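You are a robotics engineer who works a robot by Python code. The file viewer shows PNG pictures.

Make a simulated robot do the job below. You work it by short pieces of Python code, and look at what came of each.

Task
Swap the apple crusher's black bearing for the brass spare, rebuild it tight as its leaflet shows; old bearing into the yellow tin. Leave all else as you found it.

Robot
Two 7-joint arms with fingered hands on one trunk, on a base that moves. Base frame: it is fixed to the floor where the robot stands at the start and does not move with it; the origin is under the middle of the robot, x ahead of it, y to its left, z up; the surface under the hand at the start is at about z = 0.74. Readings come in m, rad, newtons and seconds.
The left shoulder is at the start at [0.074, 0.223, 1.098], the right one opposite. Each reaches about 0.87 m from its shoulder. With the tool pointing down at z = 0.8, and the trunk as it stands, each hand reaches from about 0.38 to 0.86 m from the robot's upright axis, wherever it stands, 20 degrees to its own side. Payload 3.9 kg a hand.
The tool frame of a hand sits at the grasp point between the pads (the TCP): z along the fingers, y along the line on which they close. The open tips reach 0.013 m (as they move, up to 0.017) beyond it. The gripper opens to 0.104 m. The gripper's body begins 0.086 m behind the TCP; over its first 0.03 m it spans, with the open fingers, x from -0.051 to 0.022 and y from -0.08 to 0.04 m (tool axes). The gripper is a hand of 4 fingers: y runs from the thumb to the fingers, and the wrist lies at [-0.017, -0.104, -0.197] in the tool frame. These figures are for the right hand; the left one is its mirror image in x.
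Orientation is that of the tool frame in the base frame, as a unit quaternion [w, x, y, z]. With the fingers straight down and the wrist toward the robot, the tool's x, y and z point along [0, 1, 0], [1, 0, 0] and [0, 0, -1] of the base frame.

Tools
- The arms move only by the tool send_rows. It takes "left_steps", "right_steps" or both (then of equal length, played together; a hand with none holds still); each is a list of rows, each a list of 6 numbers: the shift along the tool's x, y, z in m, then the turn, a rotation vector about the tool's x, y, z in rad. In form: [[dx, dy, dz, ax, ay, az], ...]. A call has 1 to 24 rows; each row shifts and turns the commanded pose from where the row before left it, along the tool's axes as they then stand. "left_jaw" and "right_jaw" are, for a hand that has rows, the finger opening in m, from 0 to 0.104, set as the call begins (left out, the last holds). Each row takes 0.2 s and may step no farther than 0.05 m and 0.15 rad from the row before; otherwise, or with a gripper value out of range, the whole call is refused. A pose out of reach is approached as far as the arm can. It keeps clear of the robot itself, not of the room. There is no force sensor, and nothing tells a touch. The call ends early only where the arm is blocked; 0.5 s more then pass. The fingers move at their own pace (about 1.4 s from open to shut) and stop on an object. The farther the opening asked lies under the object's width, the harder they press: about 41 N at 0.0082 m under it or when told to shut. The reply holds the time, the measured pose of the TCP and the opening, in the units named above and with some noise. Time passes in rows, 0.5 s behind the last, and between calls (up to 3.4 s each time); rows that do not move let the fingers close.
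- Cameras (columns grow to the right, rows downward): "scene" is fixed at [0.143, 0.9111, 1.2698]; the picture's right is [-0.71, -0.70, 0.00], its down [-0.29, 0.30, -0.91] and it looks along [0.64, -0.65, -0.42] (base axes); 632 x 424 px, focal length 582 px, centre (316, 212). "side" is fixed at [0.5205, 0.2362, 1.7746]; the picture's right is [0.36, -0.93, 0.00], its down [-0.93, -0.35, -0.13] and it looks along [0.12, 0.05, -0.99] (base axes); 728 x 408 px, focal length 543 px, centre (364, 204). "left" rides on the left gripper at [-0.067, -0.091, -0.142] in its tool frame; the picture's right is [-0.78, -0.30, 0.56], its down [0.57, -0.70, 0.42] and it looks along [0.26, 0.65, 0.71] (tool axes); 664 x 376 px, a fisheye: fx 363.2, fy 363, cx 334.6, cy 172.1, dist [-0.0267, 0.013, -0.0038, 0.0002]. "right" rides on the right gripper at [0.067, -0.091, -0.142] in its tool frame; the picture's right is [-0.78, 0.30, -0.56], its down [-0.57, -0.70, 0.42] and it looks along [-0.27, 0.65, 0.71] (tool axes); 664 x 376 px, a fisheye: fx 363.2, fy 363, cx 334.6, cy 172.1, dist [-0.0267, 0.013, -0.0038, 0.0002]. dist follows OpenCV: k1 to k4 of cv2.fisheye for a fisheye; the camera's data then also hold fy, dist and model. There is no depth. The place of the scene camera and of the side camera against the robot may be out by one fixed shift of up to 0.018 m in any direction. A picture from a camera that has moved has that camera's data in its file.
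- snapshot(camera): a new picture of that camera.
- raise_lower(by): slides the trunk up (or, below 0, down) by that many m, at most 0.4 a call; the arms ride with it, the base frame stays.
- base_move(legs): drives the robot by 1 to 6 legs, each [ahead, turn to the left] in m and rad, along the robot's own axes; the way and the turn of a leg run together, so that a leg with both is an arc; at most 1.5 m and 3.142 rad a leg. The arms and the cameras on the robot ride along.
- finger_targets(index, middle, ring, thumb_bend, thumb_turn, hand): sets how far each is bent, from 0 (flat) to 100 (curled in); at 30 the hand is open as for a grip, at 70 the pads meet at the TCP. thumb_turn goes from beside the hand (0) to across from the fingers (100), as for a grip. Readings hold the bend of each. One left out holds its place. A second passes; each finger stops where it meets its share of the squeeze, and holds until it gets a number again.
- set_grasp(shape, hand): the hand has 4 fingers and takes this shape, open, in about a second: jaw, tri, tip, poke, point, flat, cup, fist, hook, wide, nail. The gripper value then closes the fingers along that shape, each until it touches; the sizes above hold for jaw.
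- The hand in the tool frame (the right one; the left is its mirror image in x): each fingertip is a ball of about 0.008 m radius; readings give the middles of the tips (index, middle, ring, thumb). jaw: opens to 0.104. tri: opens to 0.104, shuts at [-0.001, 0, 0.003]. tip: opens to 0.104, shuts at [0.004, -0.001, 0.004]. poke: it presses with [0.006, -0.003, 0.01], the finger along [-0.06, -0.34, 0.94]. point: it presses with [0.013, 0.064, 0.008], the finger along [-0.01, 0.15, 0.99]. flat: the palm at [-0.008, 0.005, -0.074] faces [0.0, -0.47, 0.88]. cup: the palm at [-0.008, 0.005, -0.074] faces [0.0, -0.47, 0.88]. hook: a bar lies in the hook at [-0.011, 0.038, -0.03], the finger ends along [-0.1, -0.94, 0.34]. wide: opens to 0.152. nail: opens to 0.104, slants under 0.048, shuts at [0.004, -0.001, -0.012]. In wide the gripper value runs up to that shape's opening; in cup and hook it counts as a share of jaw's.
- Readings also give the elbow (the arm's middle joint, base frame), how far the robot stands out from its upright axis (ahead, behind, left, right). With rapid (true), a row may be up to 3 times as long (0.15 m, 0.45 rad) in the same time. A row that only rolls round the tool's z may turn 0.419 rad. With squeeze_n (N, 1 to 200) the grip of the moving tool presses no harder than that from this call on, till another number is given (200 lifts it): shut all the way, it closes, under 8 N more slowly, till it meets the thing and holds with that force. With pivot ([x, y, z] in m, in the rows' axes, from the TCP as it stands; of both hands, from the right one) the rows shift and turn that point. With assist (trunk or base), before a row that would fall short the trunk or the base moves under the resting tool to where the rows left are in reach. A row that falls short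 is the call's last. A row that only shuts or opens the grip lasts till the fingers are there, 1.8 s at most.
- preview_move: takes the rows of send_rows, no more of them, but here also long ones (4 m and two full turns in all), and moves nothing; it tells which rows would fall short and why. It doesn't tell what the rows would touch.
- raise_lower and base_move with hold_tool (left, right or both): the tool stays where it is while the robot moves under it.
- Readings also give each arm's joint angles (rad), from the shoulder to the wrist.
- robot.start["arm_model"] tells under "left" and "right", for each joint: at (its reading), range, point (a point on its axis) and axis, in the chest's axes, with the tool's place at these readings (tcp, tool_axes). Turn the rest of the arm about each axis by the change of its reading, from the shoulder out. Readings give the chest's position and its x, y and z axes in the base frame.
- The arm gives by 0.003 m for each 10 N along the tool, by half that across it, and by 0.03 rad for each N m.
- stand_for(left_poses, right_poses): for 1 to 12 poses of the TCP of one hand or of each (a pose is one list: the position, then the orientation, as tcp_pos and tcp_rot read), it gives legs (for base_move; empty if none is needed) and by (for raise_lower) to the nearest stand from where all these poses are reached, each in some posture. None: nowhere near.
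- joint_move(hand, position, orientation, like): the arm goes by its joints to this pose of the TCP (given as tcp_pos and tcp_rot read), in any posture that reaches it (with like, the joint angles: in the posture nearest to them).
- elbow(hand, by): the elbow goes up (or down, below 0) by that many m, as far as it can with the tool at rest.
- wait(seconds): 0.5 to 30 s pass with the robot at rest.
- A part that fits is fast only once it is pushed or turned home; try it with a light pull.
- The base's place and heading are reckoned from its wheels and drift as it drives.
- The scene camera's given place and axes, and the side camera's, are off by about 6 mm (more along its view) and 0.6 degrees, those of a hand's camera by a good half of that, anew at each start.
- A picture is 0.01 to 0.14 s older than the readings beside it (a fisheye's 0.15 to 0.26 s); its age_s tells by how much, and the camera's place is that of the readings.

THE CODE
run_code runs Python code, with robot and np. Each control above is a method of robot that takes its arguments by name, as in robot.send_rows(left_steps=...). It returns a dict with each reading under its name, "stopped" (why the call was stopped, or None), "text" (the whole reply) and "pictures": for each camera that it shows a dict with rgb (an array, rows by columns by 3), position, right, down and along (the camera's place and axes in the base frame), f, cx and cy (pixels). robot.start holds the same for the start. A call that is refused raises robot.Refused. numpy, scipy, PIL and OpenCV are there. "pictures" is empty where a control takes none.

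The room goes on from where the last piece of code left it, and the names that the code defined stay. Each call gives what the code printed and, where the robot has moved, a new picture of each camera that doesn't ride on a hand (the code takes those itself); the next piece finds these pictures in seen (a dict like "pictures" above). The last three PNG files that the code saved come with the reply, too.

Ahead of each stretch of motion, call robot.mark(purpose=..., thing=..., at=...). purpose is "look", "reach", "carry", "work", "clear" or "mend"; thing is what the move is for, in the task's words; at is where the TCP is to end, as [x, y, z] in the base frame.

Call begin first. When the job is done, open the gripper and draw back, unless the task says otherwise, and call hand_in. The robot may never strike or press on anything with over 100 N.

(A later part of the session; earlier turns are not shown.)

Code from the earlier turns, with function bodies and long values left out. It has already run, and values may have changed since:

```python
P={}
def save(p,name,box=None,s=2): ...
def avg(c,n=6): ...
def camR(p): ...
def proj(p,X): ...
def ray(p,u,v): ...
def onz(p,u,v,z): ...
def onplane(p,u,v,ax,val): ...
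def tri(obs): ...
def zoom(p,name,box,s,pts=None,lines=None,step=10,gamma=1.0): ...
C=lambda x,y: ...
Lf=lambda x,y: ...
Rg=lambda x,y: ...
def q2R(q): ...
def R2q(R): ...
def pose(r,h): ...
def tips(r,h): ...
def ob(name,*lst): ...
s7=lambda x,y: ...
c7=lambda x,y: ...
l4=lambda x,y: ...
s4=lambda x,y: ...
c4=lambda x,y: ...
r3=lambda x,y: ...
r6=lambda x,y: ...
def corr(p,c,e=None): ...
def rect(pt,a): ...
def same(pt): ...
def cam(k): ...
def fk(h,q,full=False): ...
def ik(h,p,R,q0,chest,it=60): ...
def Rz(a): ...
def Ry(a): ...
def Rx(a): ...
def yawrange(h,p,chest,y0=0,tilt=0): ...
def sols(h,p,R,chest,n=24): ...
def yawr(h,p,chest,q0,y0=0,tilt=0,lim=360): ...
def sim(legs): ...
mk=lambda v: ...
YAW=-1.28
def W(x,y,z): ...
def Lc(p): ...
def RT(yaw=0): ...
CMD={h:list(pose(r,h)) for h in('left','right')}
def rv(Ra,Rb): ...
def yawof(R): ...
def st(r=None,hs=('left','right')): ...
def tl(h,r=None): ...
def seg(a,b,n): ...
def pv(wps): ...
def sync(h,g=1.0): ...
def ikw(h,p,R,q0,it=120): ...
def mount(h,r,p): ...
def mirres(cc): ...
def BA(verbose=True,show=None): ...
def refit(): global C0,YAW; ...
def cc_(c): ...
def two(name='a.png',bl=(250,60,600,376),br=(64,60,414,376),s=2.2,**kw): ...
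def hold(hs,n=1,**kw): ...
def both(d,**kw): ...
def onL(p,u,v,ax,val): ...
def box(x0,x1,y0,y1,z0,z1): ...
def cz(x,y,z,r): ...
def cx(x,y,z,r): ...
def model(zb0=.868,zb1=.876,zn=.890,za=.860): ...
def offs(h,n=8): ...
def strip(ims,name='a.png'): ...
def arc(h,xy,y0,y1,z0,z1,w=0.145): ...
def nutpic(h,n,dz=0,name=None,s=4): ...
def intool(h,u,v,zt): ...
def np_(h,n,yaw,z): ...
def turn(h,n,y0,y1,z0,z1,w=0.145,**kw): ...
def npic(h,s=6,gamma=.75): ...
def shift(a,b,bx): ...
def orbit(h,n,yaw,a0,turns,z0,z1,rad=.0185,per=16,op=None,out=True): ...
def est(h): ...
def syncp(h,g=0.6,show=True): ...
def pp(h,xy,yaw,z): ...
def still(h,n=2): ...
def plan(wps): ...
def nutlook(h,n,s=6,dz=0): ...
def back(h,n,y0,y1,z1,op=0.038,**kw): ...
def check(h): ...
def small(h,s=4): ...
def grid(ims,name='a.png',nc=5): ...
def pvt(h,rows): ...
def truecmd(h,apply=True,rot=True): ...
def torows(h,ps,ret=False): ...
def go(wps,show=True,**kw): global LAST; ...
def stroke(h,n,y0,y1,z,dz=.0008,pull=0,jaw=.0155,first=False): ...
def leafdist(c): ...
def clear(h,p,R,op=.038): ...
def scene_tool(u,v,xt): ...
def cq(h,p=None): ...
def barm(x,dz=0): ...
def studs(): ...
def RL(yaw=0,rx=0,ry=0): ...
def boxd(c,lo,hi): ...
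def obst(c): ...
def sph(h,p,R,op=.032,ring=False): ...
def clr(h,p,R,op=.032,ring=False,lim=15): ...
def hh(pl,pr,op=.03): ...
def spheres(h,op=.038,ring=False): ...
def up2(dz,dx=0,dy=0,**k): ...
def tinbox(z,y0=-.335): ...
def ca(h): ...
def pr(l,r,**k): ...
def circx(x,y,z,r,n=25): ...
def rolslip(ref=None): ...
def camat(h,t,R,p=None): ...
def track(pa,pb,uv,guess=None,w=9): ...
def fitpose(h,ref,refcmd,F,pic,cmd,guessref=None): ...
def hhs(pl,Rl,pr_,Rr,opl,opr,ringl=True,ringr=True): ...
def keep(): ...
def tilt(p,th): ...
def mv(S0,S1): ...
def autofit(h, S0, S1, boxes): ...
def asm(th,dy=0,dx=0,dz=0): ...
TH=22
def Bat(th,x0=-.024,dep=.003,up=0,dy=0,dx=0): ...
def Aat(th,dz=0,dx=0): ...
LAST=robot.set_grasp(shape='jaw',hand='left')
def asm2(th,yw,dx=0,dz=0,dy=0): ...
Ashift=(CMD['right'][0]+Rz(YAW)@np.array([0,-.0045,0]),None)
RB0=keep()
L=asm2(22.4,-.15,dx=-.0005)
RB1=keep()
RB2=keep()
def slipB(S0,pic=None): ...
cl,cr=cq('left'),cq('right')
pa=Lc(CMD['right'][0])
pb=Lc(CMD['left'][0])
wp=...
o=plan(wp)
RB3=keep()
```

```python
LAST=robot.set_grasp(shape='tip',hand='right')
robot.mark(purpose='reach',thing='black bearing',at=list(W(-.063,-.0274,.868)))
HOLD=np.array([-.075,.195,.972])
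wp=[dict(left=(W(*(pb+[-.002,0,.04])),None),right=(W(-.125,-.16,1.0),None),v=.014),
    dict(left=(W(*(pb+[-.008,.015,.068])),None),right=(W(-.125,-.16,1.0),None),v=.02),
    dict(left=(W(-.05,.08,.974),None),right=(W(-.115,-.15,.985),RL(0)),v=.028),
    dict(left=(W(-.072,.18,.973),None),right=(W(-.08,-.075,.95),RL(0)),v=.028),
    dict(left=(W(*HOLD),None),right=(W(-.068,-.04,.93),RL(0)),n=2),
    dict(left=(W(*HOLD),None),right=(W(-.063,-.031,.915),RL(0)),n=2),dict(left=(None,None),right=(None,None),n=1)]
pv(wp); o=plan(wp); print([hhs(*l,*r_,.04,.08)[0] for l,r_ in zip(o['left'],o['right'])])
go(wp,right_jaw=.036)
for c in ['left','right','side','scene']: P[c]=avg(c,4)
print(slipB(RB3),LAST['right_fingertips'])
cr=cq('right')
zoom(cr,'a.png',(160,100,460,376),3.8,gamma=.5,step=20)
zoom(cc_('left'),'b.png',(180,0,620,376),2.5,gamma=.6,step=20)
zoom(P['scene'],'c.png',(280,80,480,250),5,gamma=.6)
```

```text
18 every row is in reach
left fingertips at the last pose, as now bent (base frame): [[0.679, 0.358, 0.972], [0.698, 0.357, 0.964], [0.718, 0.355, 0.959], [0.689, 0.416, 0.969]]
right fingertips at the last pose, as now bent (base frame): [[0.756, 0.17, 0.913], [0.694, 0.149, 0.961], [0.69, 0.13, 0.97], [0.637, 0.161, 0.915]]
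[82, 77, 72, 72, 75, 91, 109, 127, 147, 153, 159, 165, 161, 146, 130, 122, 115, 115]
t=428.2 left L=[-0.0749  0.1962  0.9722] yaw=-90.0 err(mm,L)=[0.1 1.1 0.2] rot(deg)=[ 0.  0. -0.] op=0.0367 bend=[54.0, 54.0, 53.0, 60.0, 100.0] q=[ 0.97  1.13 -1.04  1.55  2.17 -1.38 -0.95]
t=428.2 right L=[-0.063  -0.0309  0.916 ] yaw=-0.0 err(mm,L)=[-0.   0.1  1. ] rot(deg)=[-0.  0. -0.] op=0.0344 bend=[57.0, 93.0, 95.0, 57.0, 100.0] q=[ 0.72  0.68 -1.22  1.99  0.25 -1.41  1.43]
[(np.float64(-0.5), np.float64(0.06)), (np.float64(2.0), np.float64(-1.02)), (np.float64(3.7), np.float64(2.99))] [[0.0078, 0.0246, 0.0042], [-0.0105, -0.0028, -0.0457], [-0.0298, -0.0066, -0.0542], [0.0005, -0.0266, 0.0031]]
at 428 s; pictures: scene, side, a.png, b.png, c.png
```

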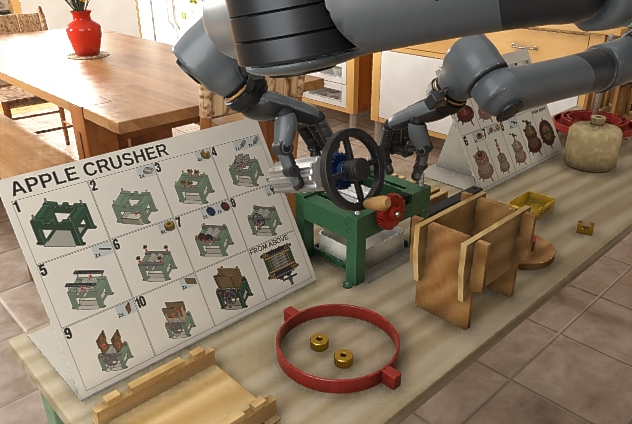

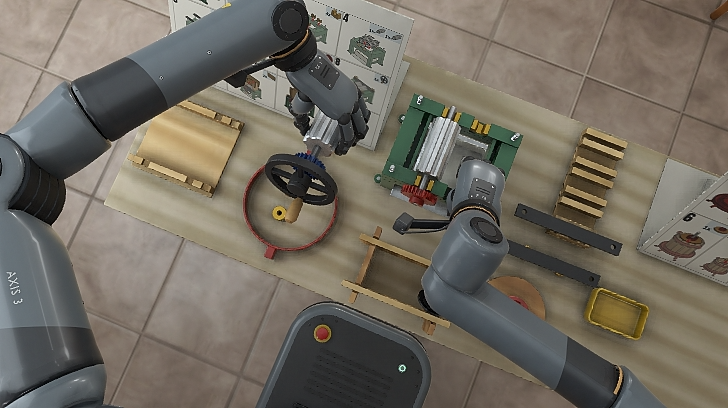

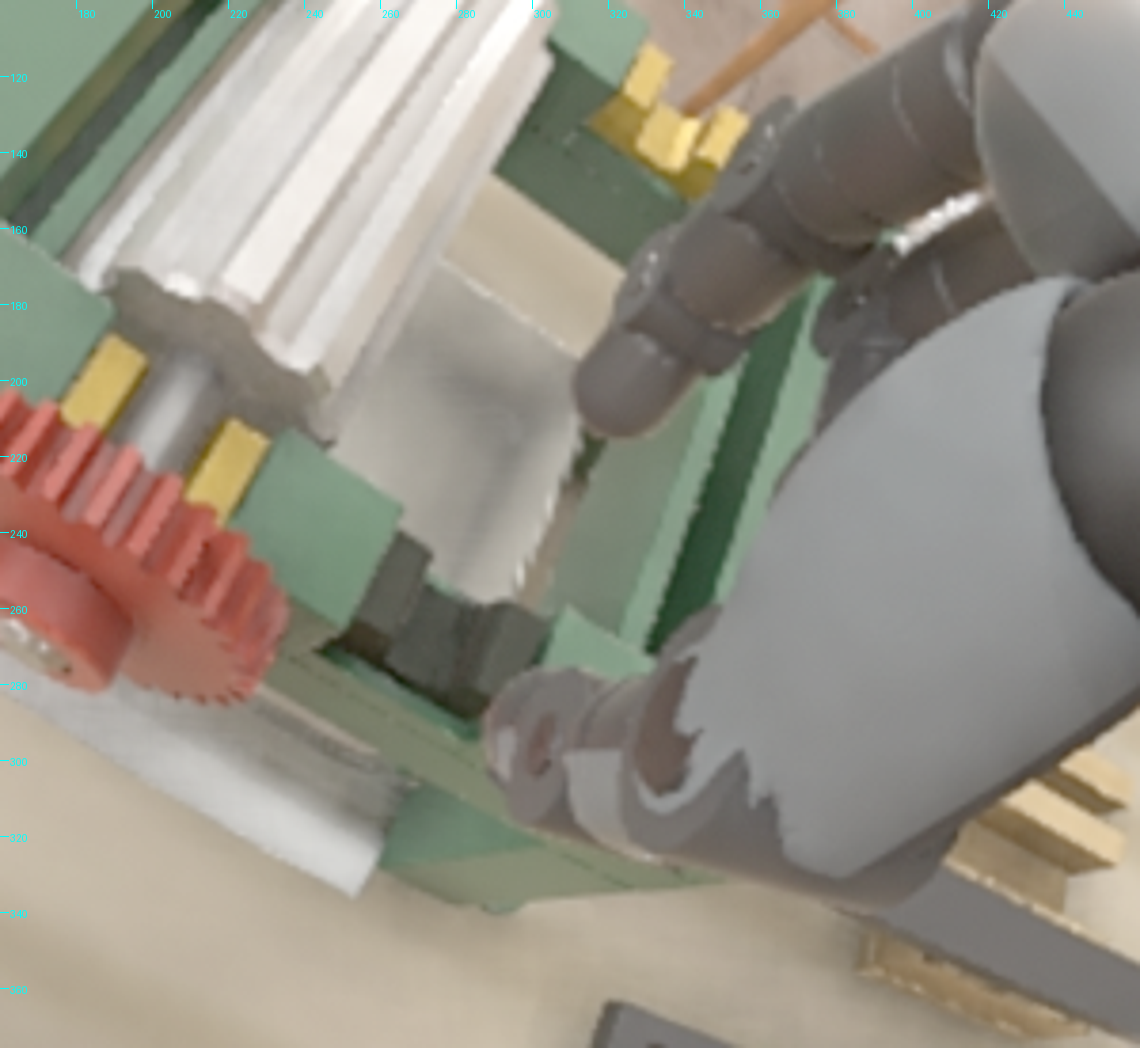

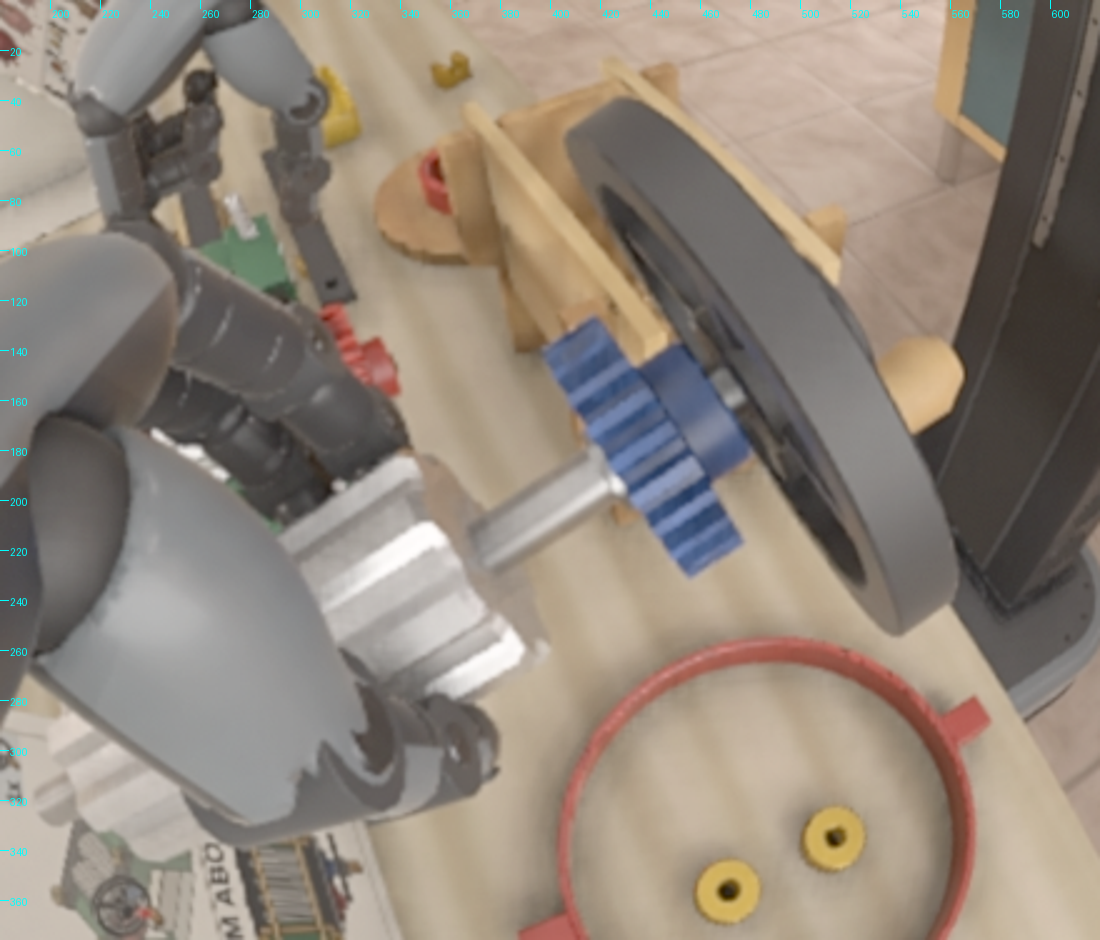

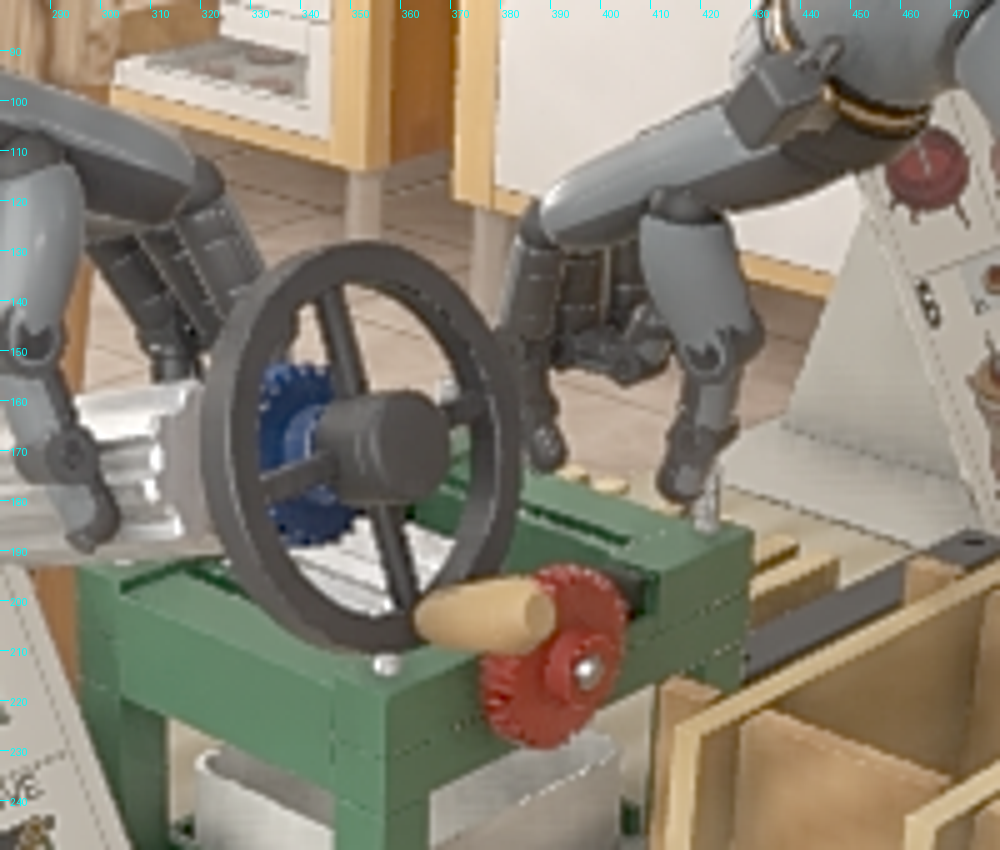

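```python
def ubear(c,yaw=0,w=.030,t=.018,h=.022,nw=.013,nd=.013):
    # c: local centre of the top face
    prof=[(-w/2,0),(-nw/2,0)]+[(-nw/2*np.cos(a),-(nd-nw/2)-nw/2*np.sin(a)) for a in np.linspace(0,np.pi,7)]+[(nw/2,0),(w/2,0),(w/2,-h),(-w/2,-h),(-w/2,0)]
    f=lambda x,y,z:W(*(np.array(c)+Rz(yaw)@np.array([x,y,z])))
    return [np.array([f(s*t/2,y,z) for y,z in prof]) for s in(-1,1)]+[np.array([f(-t/2,y,0),f(t/2,y,0)]) for y in(-w/2,-nw/2,nw/2,w/2)]
HD0=keep()
L=ubear([-.063,-.0274,.872])+ubear([.065,-.0274,.872])+[[W(-.0742,-.0119,.8735),W(-.0517,-.0119,.8735)],[W(-.0742,-.0429,.8735),W(-.0517,-.0429,.8735)]]
a=zoom(cr,None,(235,220,320,305),9,gamma=.45,lines=L); b=zoom(cr,None,(235,220,320,305),9,gamma=.45); strip([a,b],'a.png')
a=zoom(cr,None,(300,100,370,165),11,gamma=.8,lines=L); b=zoom(cr,None,(300,100,370,165),11,gamma=.8); strip([a,b],'b.png')
```

```text
at 428 s; pictures: a.png, b.png
```

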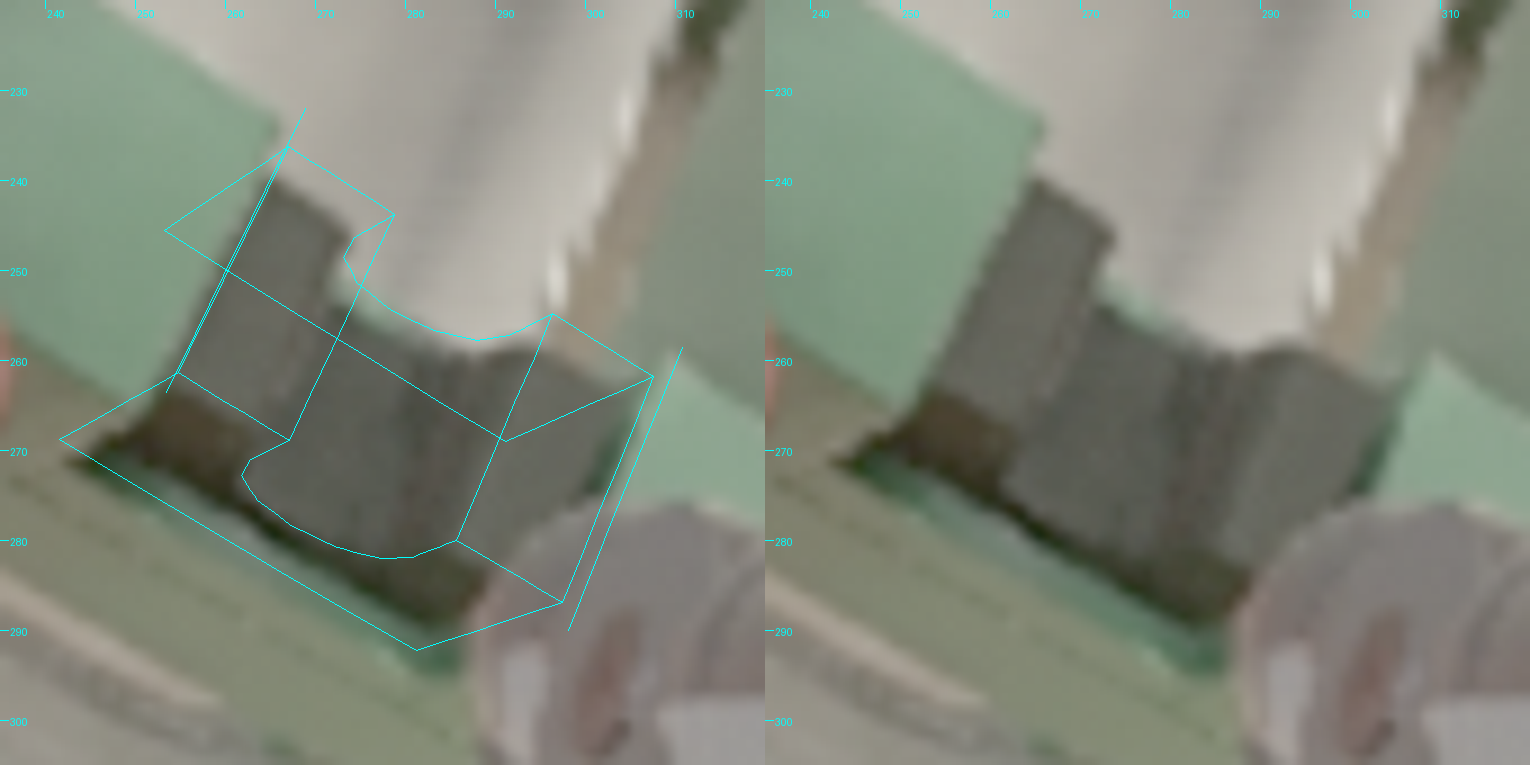

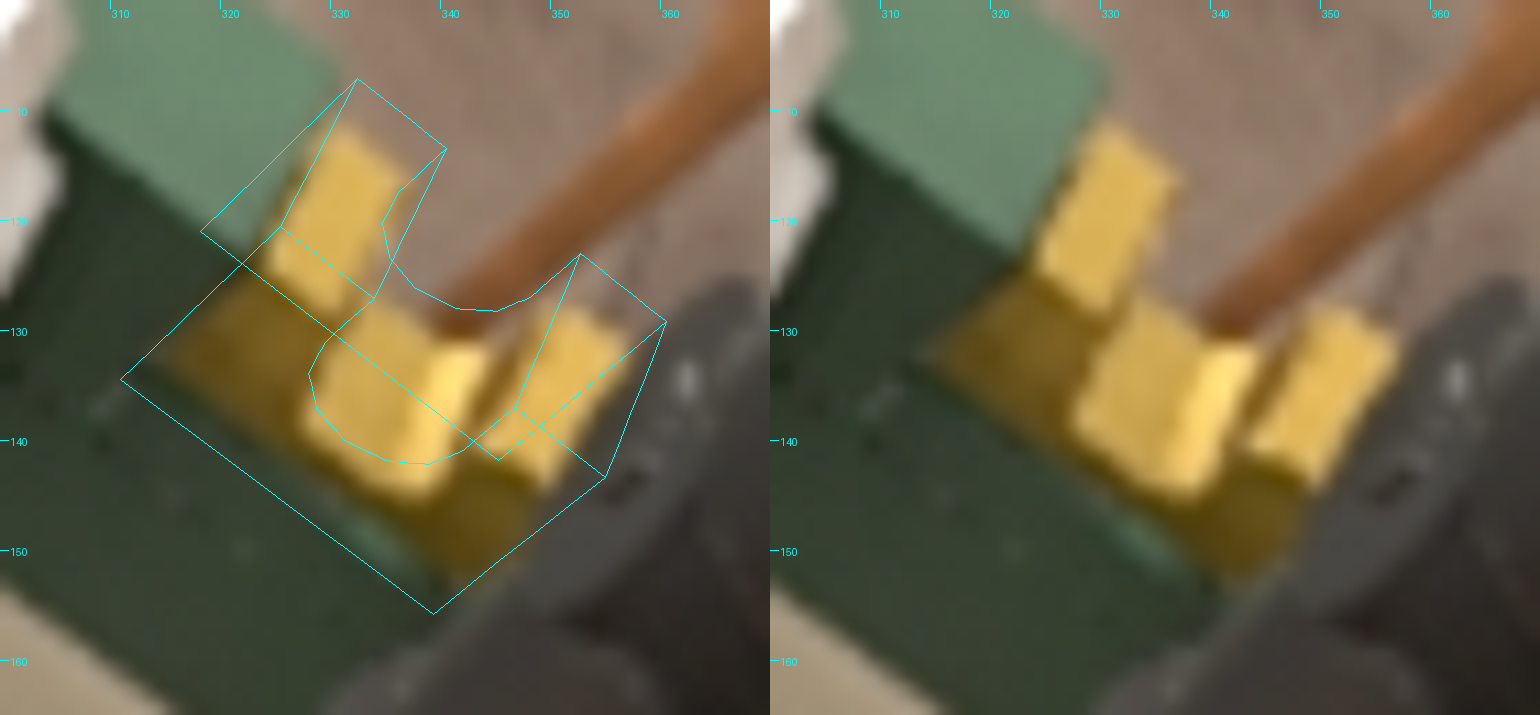

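```python
print([onL(cr,u,v,2,.8735).round(4) for u,v in [(266,233.5),(309,259),(250.5,264.5)]])
GT=np.array([.0038,-.001,.0035])
def pinch(c,yaw):
    R=RT(yaw-15); return (W(*c)-R@GT,R)
CB=np.array([-.0632,-.027,.8655])
wp=[dict(right=pinch(CB+[0,0,.025],0),n=3),dict(right=pinch(CB,0),v=.007)]
print(clr('right',*pinch(CB,0),.032,False))
go(wp,right_jaw=.032)
hold(['right'],1,right_jaw=0.0,squeeze_n=12)
print(tl('right').round(4),LAST['right_fingertips'])
for c in ['left','right','side','scene']: P[c]=avg(c,4)
BK0=keep(); cr=cq('right')
a=zoom(cr,None,(250,170,390,310),5.5,gamma=.45,lines=ubear([-.063,-.0274,.871])); b=zoom(cr,None,(250,170,390,310),5.5,gamma=.45); strip([a,b],'a.png')
zoom(P['scene'],'b.png',(360,140,460,230),8,gamma=.5)
```

```text
[array([-0.0536, -0.0107,  0.8735]), array([-0.0526, -0.0419,  0.8735]), array([-0.0757, -0.0106,  0.8735])]
{'frame': -8, 'stud': 5, 'wheel': -11, 'gear': -11, 'roll': -11}
t=429.9 right L=[-0.0643 -0.031   0.8691] yaw=-15.1 err(mm,L)=[-1.1 -0.1  0.1] rot(deg)=[ 0.   0.2 -0.1] op=0.0343 bend=[58.0, 93.0, 95.0, 57.0, 100.0] q=[ 0.68  0.54 -1.26  1.82  0.15 -1.52  1.65]
t=431.6 right L=[-0.0638 -0.0302  0.8687] yaw=-15.1 err(mm,L)=[-0.6  0.7 -0.3] rot(deg)=[ 0.   0.2 -0.1] op=0.004 bend=[68.0, 94.0, 95.0, 68.0, 100.0] q=[ 0.68  0.55 -1.26  1.83  0.15 -1.52  1.65]
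[[-0.053  -0.0247  0.8648]
 [-0.0687 -0.0406  0.9162]
 [-0.0781 -0.0573  0.9237]
 [-0.0748 -0.0273  0.8661]] [[0.0081, 0.009, 0.0039], [-0.0114, -0.0022, -0.0475], [-0.03, -0.0069, -0.055], [-0.0001, -0.0114, 0.0026]]
at 432 s; pictures: scene, side, a.png, b.png
```

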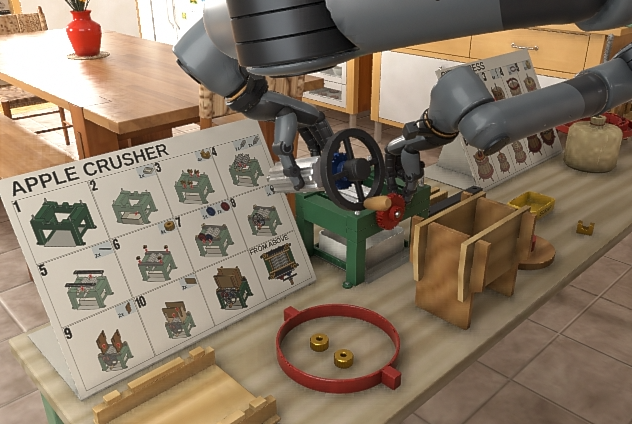

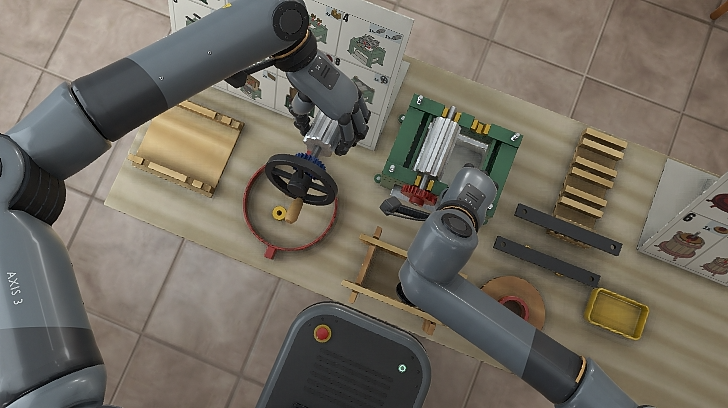

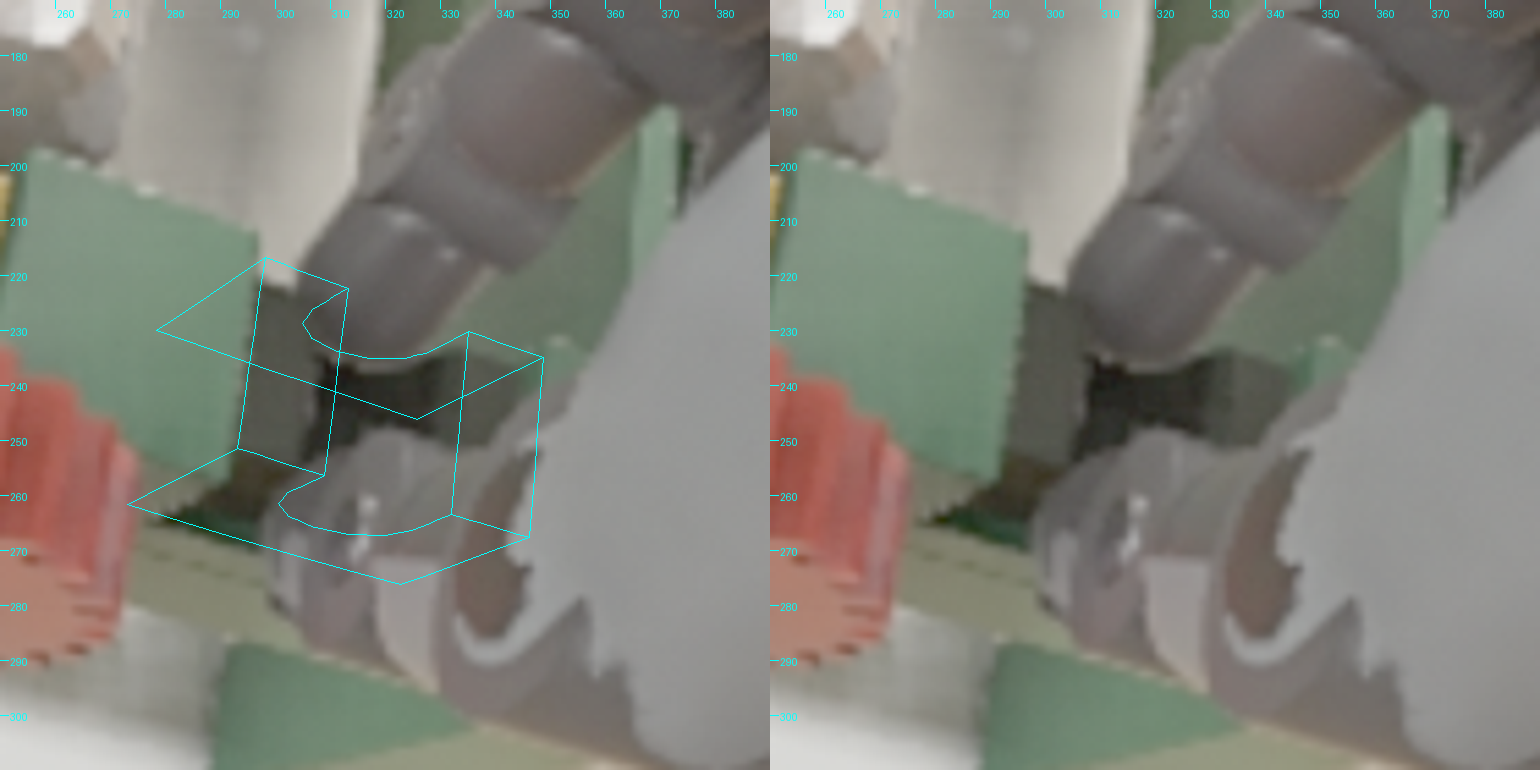

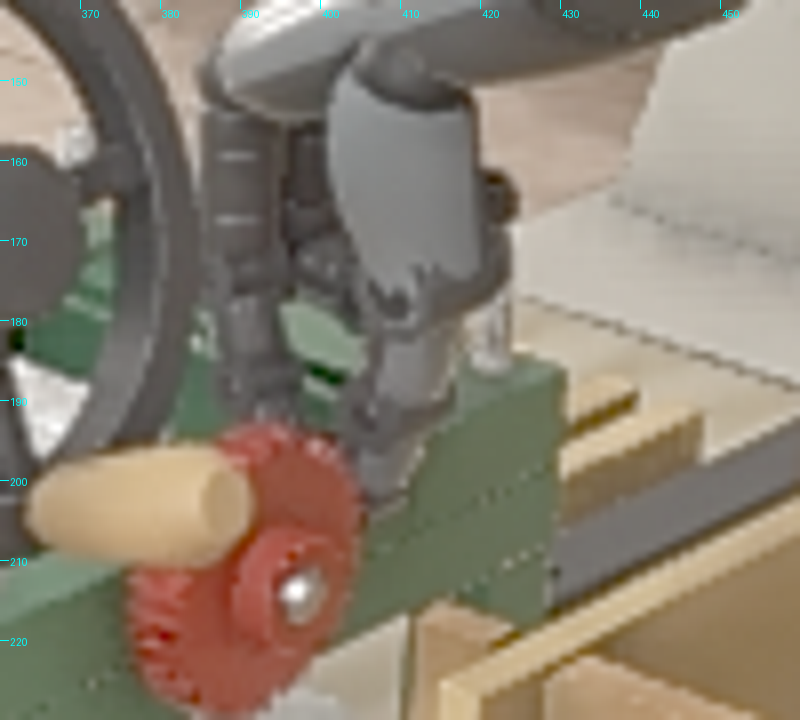

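```python
robot.mark(purpose='carry',thing='black bearing',at=list(W(-.136,-.39,.765)))
pk=CMD['right'][0].copy(); RK=CMD['right'][1].copy()
go([dict(right=(pk+[0,0,.008],None),n=3),dict(right=(pk+[0,0,.034],None),n=4),still('right',1)])
print(tl('right').round(4),LAST['right_fingertips'])
for c in ['left','right','side','scene']: P[c]=avg(c,4)
BK1=keep(); cr=cq('right'); print(slipB(HD0))
zoom(cr,'a.png',(220,170,390,330),6,gamma=.45)
zoom(P['scene'],'b.png',(360,130,460,230),8,gamma=.5)
```

```text
t=433.7 right L=[-0.064  -0.0297  0.9037] yaw=-15.1 err(mm,L)=[-0.8  1.2  0.7] rot(deg)=[ 0.2  0.1 -0.1] op=0.0 bend=[71.0, 98.0, 100.0, 70.0, 100.0] q=[ 0.7   0.56 -1.22  1.9   0.19 -1.6   1.62]
[[-0.0592 -0.0239  0.8994]
 [-0.0695 -0.0404  0.9577]
 [-0.0789 -0.0565  0.9658]
 [-0.0681 -0.03    0.9011]] [[0.0068, 0.0031, 0.0043], [-0.0117, -0.0027, -0.054], [-0.0297, -0.0076, -0.0621], [-0.0014, -0.0039, 0.0026]]
[(np.float64(0.01), np.float64(-0.02)), (np.float64(0.01), np.float64(0.0)), (np.float64(0.07), np.float64(0.03))]
at 434 s; pictures: scene, side, a.png, b.png
```

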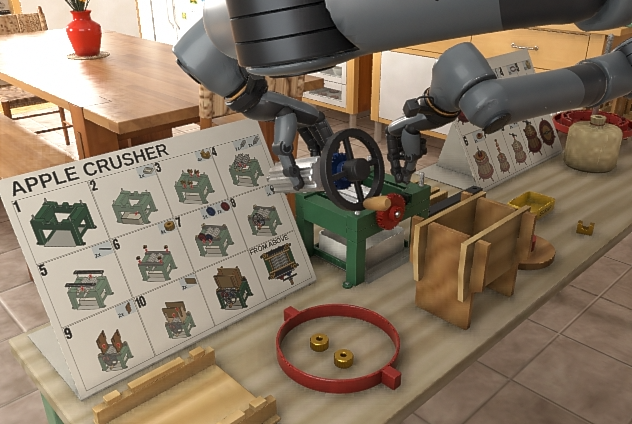

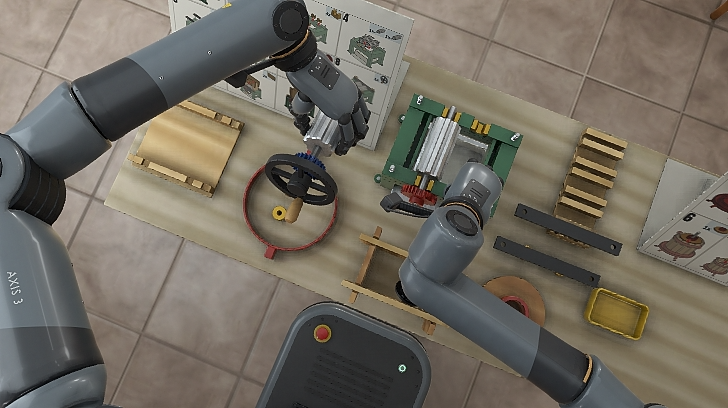

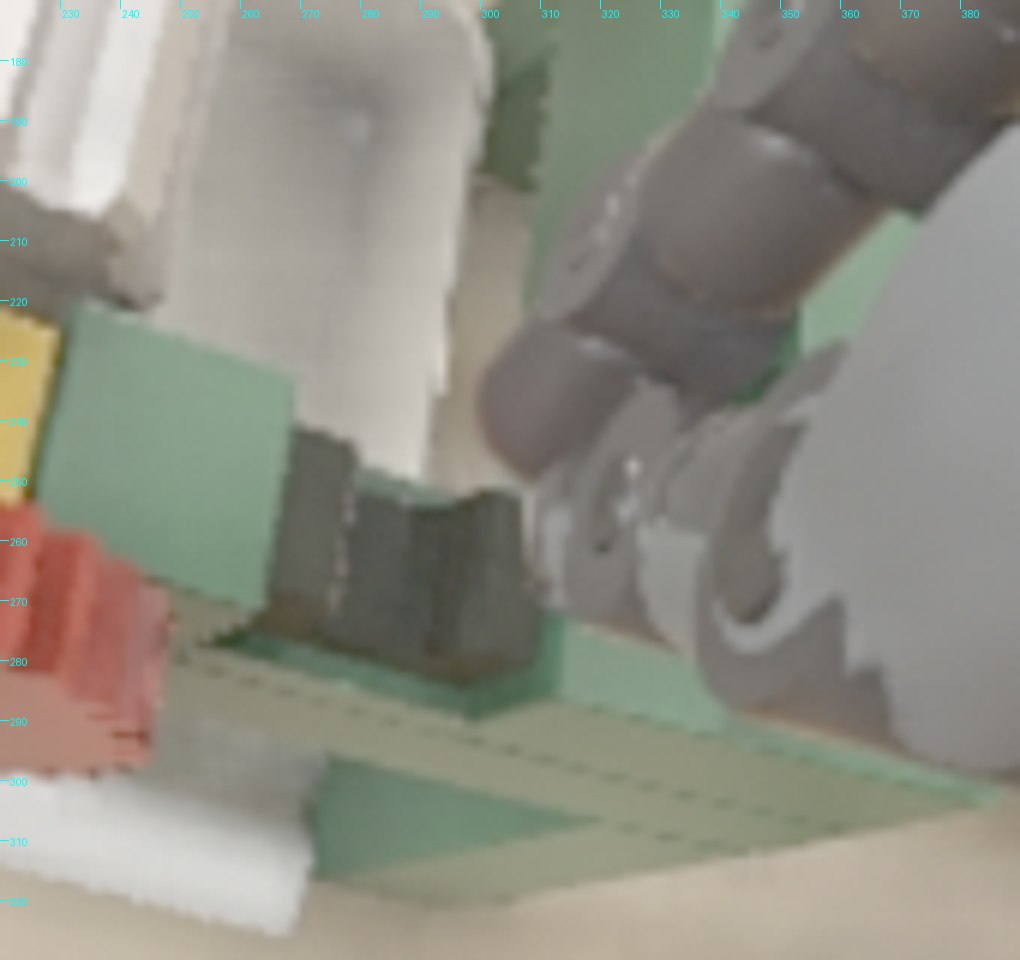

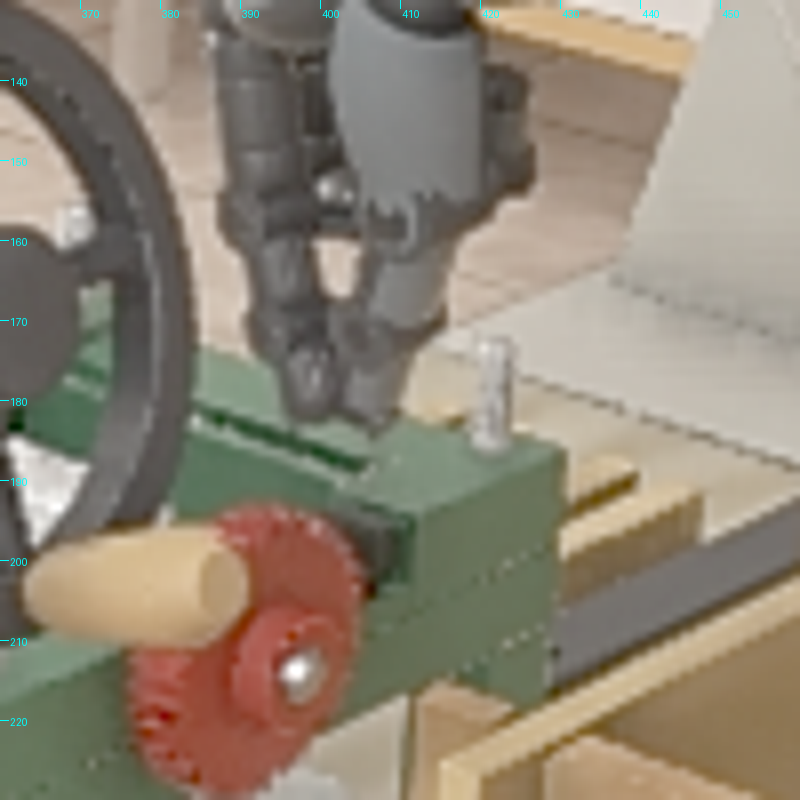

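```python
robot.mark(purpose='mend',thing='black bearing',at=list(W(-.063,-.0256,.869)))
LAST=robot.set_grasp(shape='tri',hand='right')
go([dict(right=(W(-.063,-.0258,.899),RT(0)),n=3)],right_jaw=.034,show=False)
go([dict(right=(W(-.063,-.0258,.869),RT(0)),v=.008)])
hold(['right'],1,right_jaw=0.003,squeeze_n=35)
print(tl('right').round(4),LAST['right_fingertips'])
for c in ['left','right','side','scene']: P[c]=avg(c,4)
BK2=keep(); cr=cq('right')
zoom(cr,'a.png',(250,170,390,310),6.5,gamma=.45)
zoom(P['scene'],'b.png',(360,140,460,230),8,gamma=.5)
```

```text
t=437.5 right L=[-0.0639 -0.0245  0.8686] yaw=-0.0 err(mm,L)=[-0.8  1.4 -0.4] rot(deg)=[-0.2  0.  -0. ] op=0.0339 bend=[57.0, 57.0, 95.0, 57.0, 100.0] q=[ 0.69  0.62 -1.28  1.87  0.18 -1.33  1.46]
t=439.4 right L=[-0.0594 -0.0259  0.8703] yaw=-0.0 err(mm,L)=[ 3.6 -0.   1.3] rot(deg)=[-0.1 -0.2 -0. ] op=0.0059 bend=[71.0, 71.0, 99.0, 72.0, 100.0] q=[ 0.69  0.62 -1.28  1.87  0.18 -1.33  1.45]
[[-0.0524 -0.0191  0.8679]
 [-0.0523 -0.0373  0.8682]
 [-0.067  -0.056   0.9286]
 [-0.0547 -0.0257  0.8742]] [[0.0068, 0.007, 0.0024], [-0.0114, 0.0071, 0.0021], [-0.0302, -0.0073, -0.0583], [0.0002, 0.0048, -0.0039]]
at 439 s; pictures: scene, side, a.png, b.png
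```

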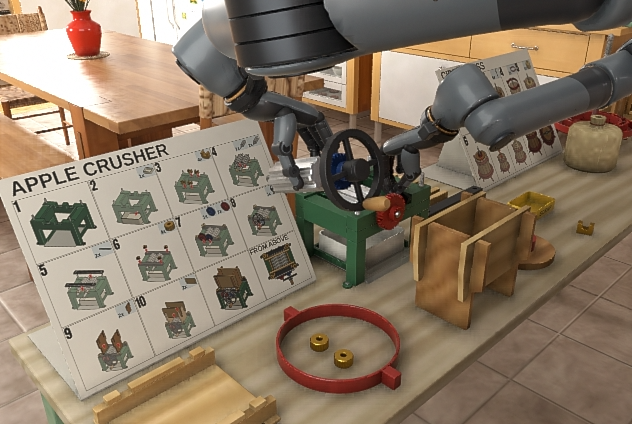

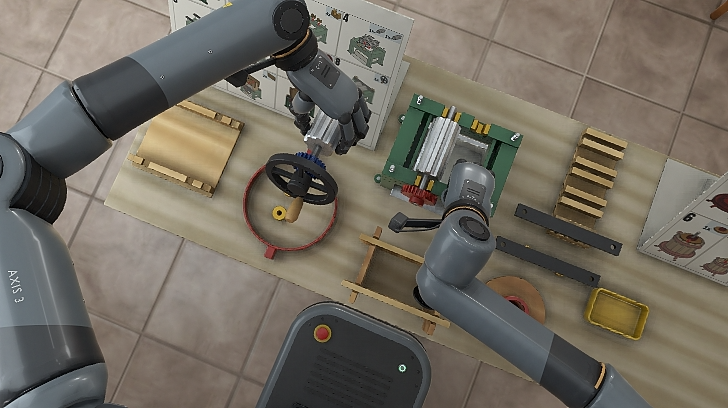

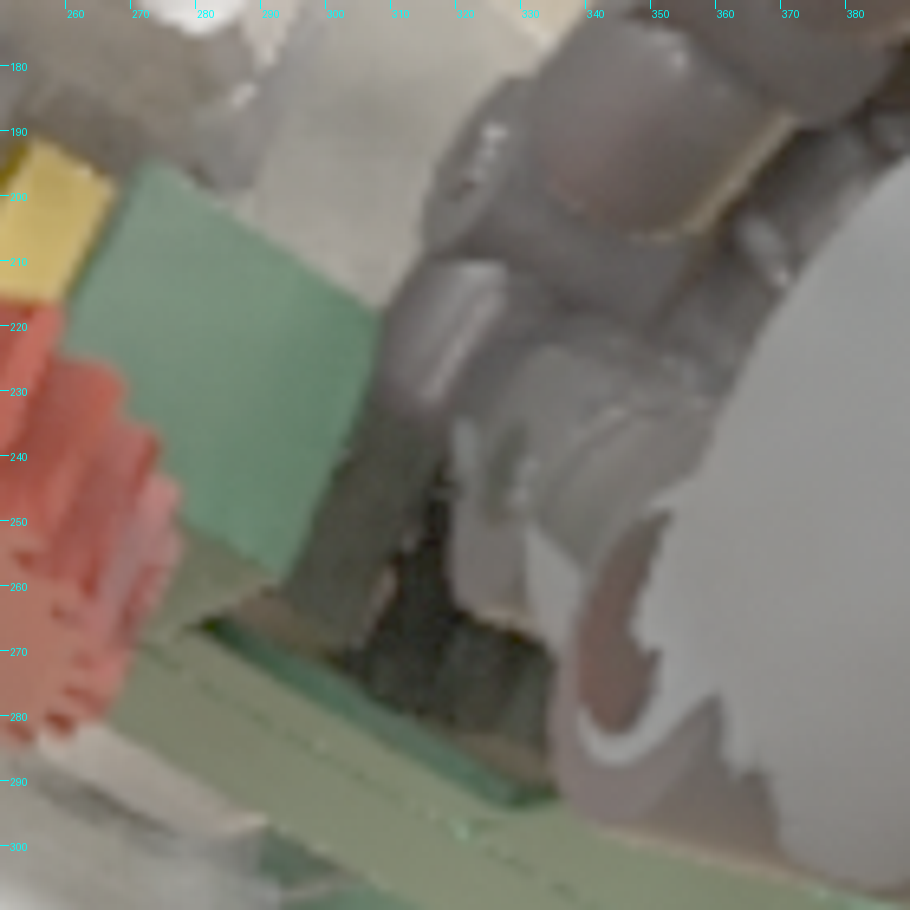

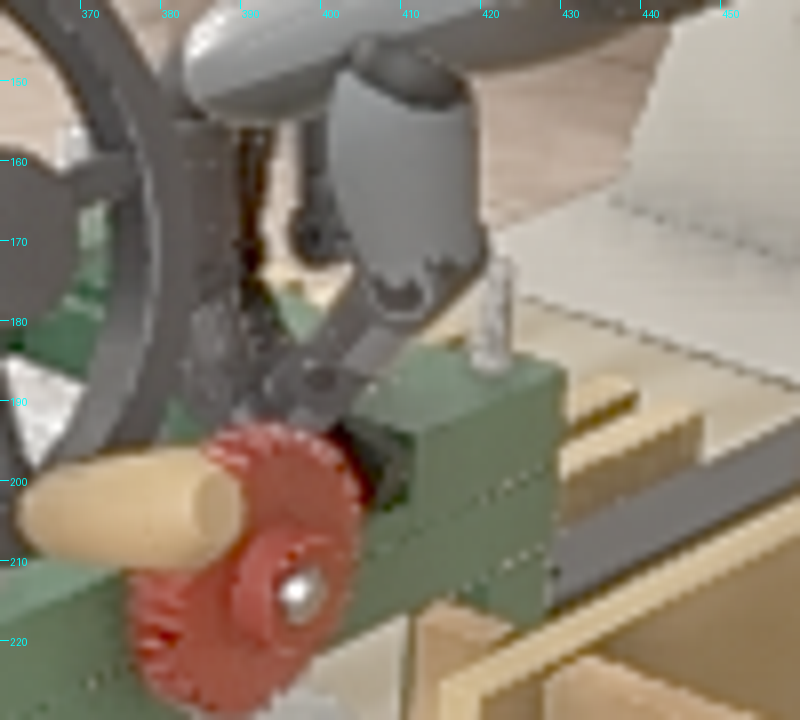

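```python
hold(['right'],1,right_jaw=0.034)
for c in ['left','right']: P[c]=avg(c,5)
BK3=keep(); cr=cq('right'); print(slipB(HD0))
zoom(cr,'a.png',(265,200,375,305),9,gamma=.4)
c1=camat('right',*BK1['cmd']['right'],BK1['P']['right']); zoom(c1,'b.png',(245,220,330,300),11,gamma=.4)
```

```text
t=440.9 right L=[-0.0634 -0.024   0.8699] yaw=0.1 err(mm,L)=[-0.4  1.8  0.9] rot(deg)=[-0.2  0.   0.1] op=0.0351 bend=[57.0, 57.0, 95.0, 56.0, 100.0] q=[ 0.69  0.62 -1.28  1.87  0.18 -1.33  1.46]
[(np.float64(-0.01), np.float64(0.01)), (np.float64(0.57), np.float64(0.02)), (np.float64(1.83), np.float64(3.06))]
at 441 s; pictures: scene, side, a.png, b.png
```

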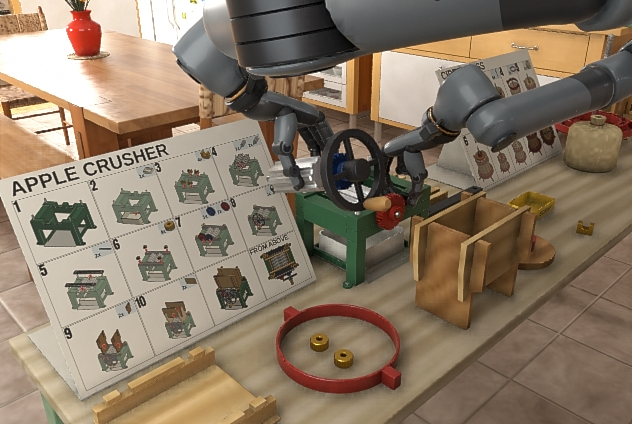

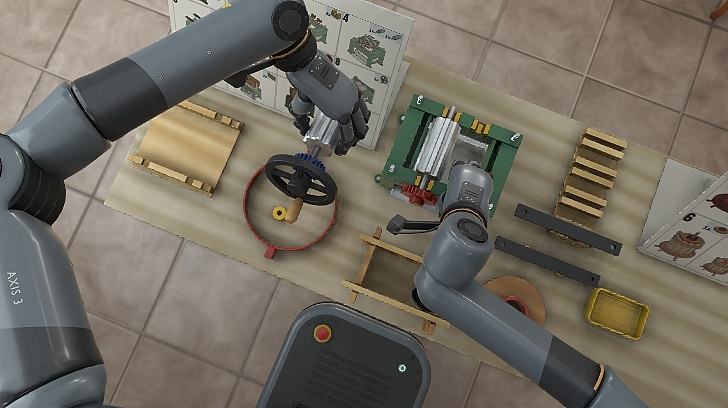

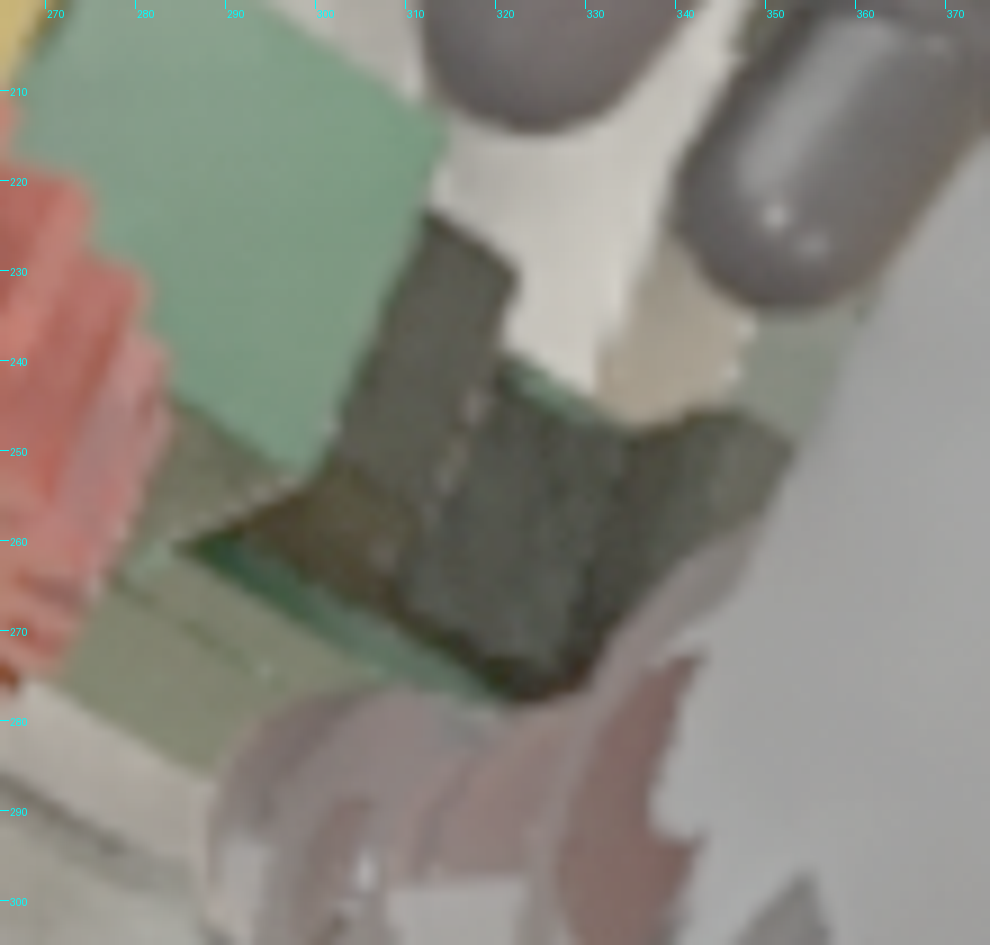

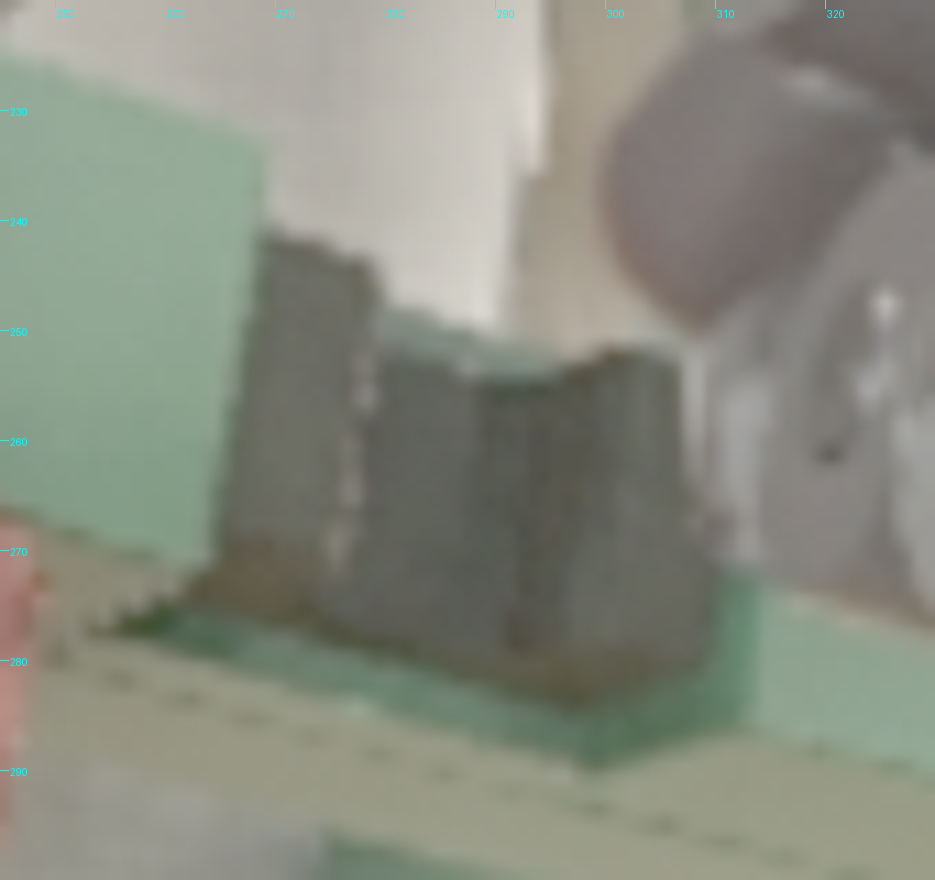

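```python
CS=[camat('right',*S['cmd']['right'],S['P']['right']) for S in(HD0,BK1,BK3)]
FT=dict(Lhorn_rear_in=[(273.5,246),(279,244),(322.5,230.5)],Rhorn_rear_in=[(293.5,258.5),(301,251.5),(344,245.5)],lipL=[(242,271),(253,277.5),(284,260.5)],pockRL=[(266,233.5),(269,233),(314.7,214.5)],pockFL=[(250.5,264.5),(264,271.5),(298.3,253)],lipR=[(282,294.5),(298.5,290),None],Lhorn_front_in=[(263,269),(275.5,270.5),(312.5,256)],Rhorn_front_in=[(285.5,279.5),(296.5,278),None],Rhorn_front_out=[None,(309,280.5),None],pockFR=[None,(313,286.5),None],Rhorn_rear_out=[(304.5,264),None,None])
for k,v in FT.items():
    obs=[(c,*u) for c,u in zip(CS,v) if u]
    z=.8735 if 'pock' in k else .8705
    print(k,(Lc(tri(obs)[0]).round(4),tri(obs)[1]) if len(obs)>1 else '',[onL(o[0],o[1],o[2],2,z).round(4)[:2] for o in obs])
```

```text
Lhorn_rear_in (array([-0.0577, -0.0188,  0.8723]), [[0.3, 0.8], [0.3, 1.1], [-0.4, -2.1]]) [array([-0.0565, -0.0189]), array([-0.0563, -0.0192]), array([-0.0574, -0.0201])]
Rhorn_rear_in (array([-0.0571, -0.0337,  0.8707]), [[-0.1, 0.8], [0.3, 0.8], [-0.0, -1.9]]) [array([-0.0564, -0.0336]), array([-0.0566, -0.0336]), array([-0.0579, -0.0342])]
lipL (array([-0.0777, -0.0107,  0.8618]), [[0.1, 0.5], [0.0, 1.0], [0.0, -1.6]]) [array([-0.0806, -0.0086]), array([-0.0796, -0.0075]), array([-0.0825, -0.0081])]
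pockRL (array([-0.0548, -0.0105,  0.8756]), [[0.4, 0.4], [0.3, 1.3], [-0.6, -1.9]]) [array([-0.0536, -0.0107]), array([-0.0532, -0.011 ]), array([-0.0541, -0.0119])]
pockFL (array([-0.0771, -0.0106,  0.8763]), [[0.7, 1.2], [-0.8, 1.2], [0.3, -2.5]]) [array([-0.0757, -0.0106]), array([-0.0755, -0.012 ]), array([-0.0768, -0.0119])]
lipR (array([-0.0793, -0.0365,  0.8681]), [[0.0, -0.7], [0.2, 0.8]]) [array([-0.0806, -0.0358]), array([-0.0796, -0.0352])]
Lhorn_front_in (array([-0.0741, -0.0183,  0.8742]), [[0.5, -0.1], [0.1, 1.4], [-0.3, -1.3]]) [array([-0.0728, -0.0191]), array([-0.0721, -0.0197]), array([-0.0726, -0.0202])]
Rhorn_front_in (array([-0.0742, -0.0311,  0.8763]), [[-1.8, 0.2], [1.8, -0.5]]) [array([-0.0712, -0.0342]), array([-0.073, -0.033])]
Rhorn_front_out  [array([-0.0724, -0.041 ])]
pockFR  [array([-0.0762, -0.0424])]
Rhorn_rear_out  [array([-0.0557, -0.0416])]
at 441 s; pictures: none, as the robot has not moved
```

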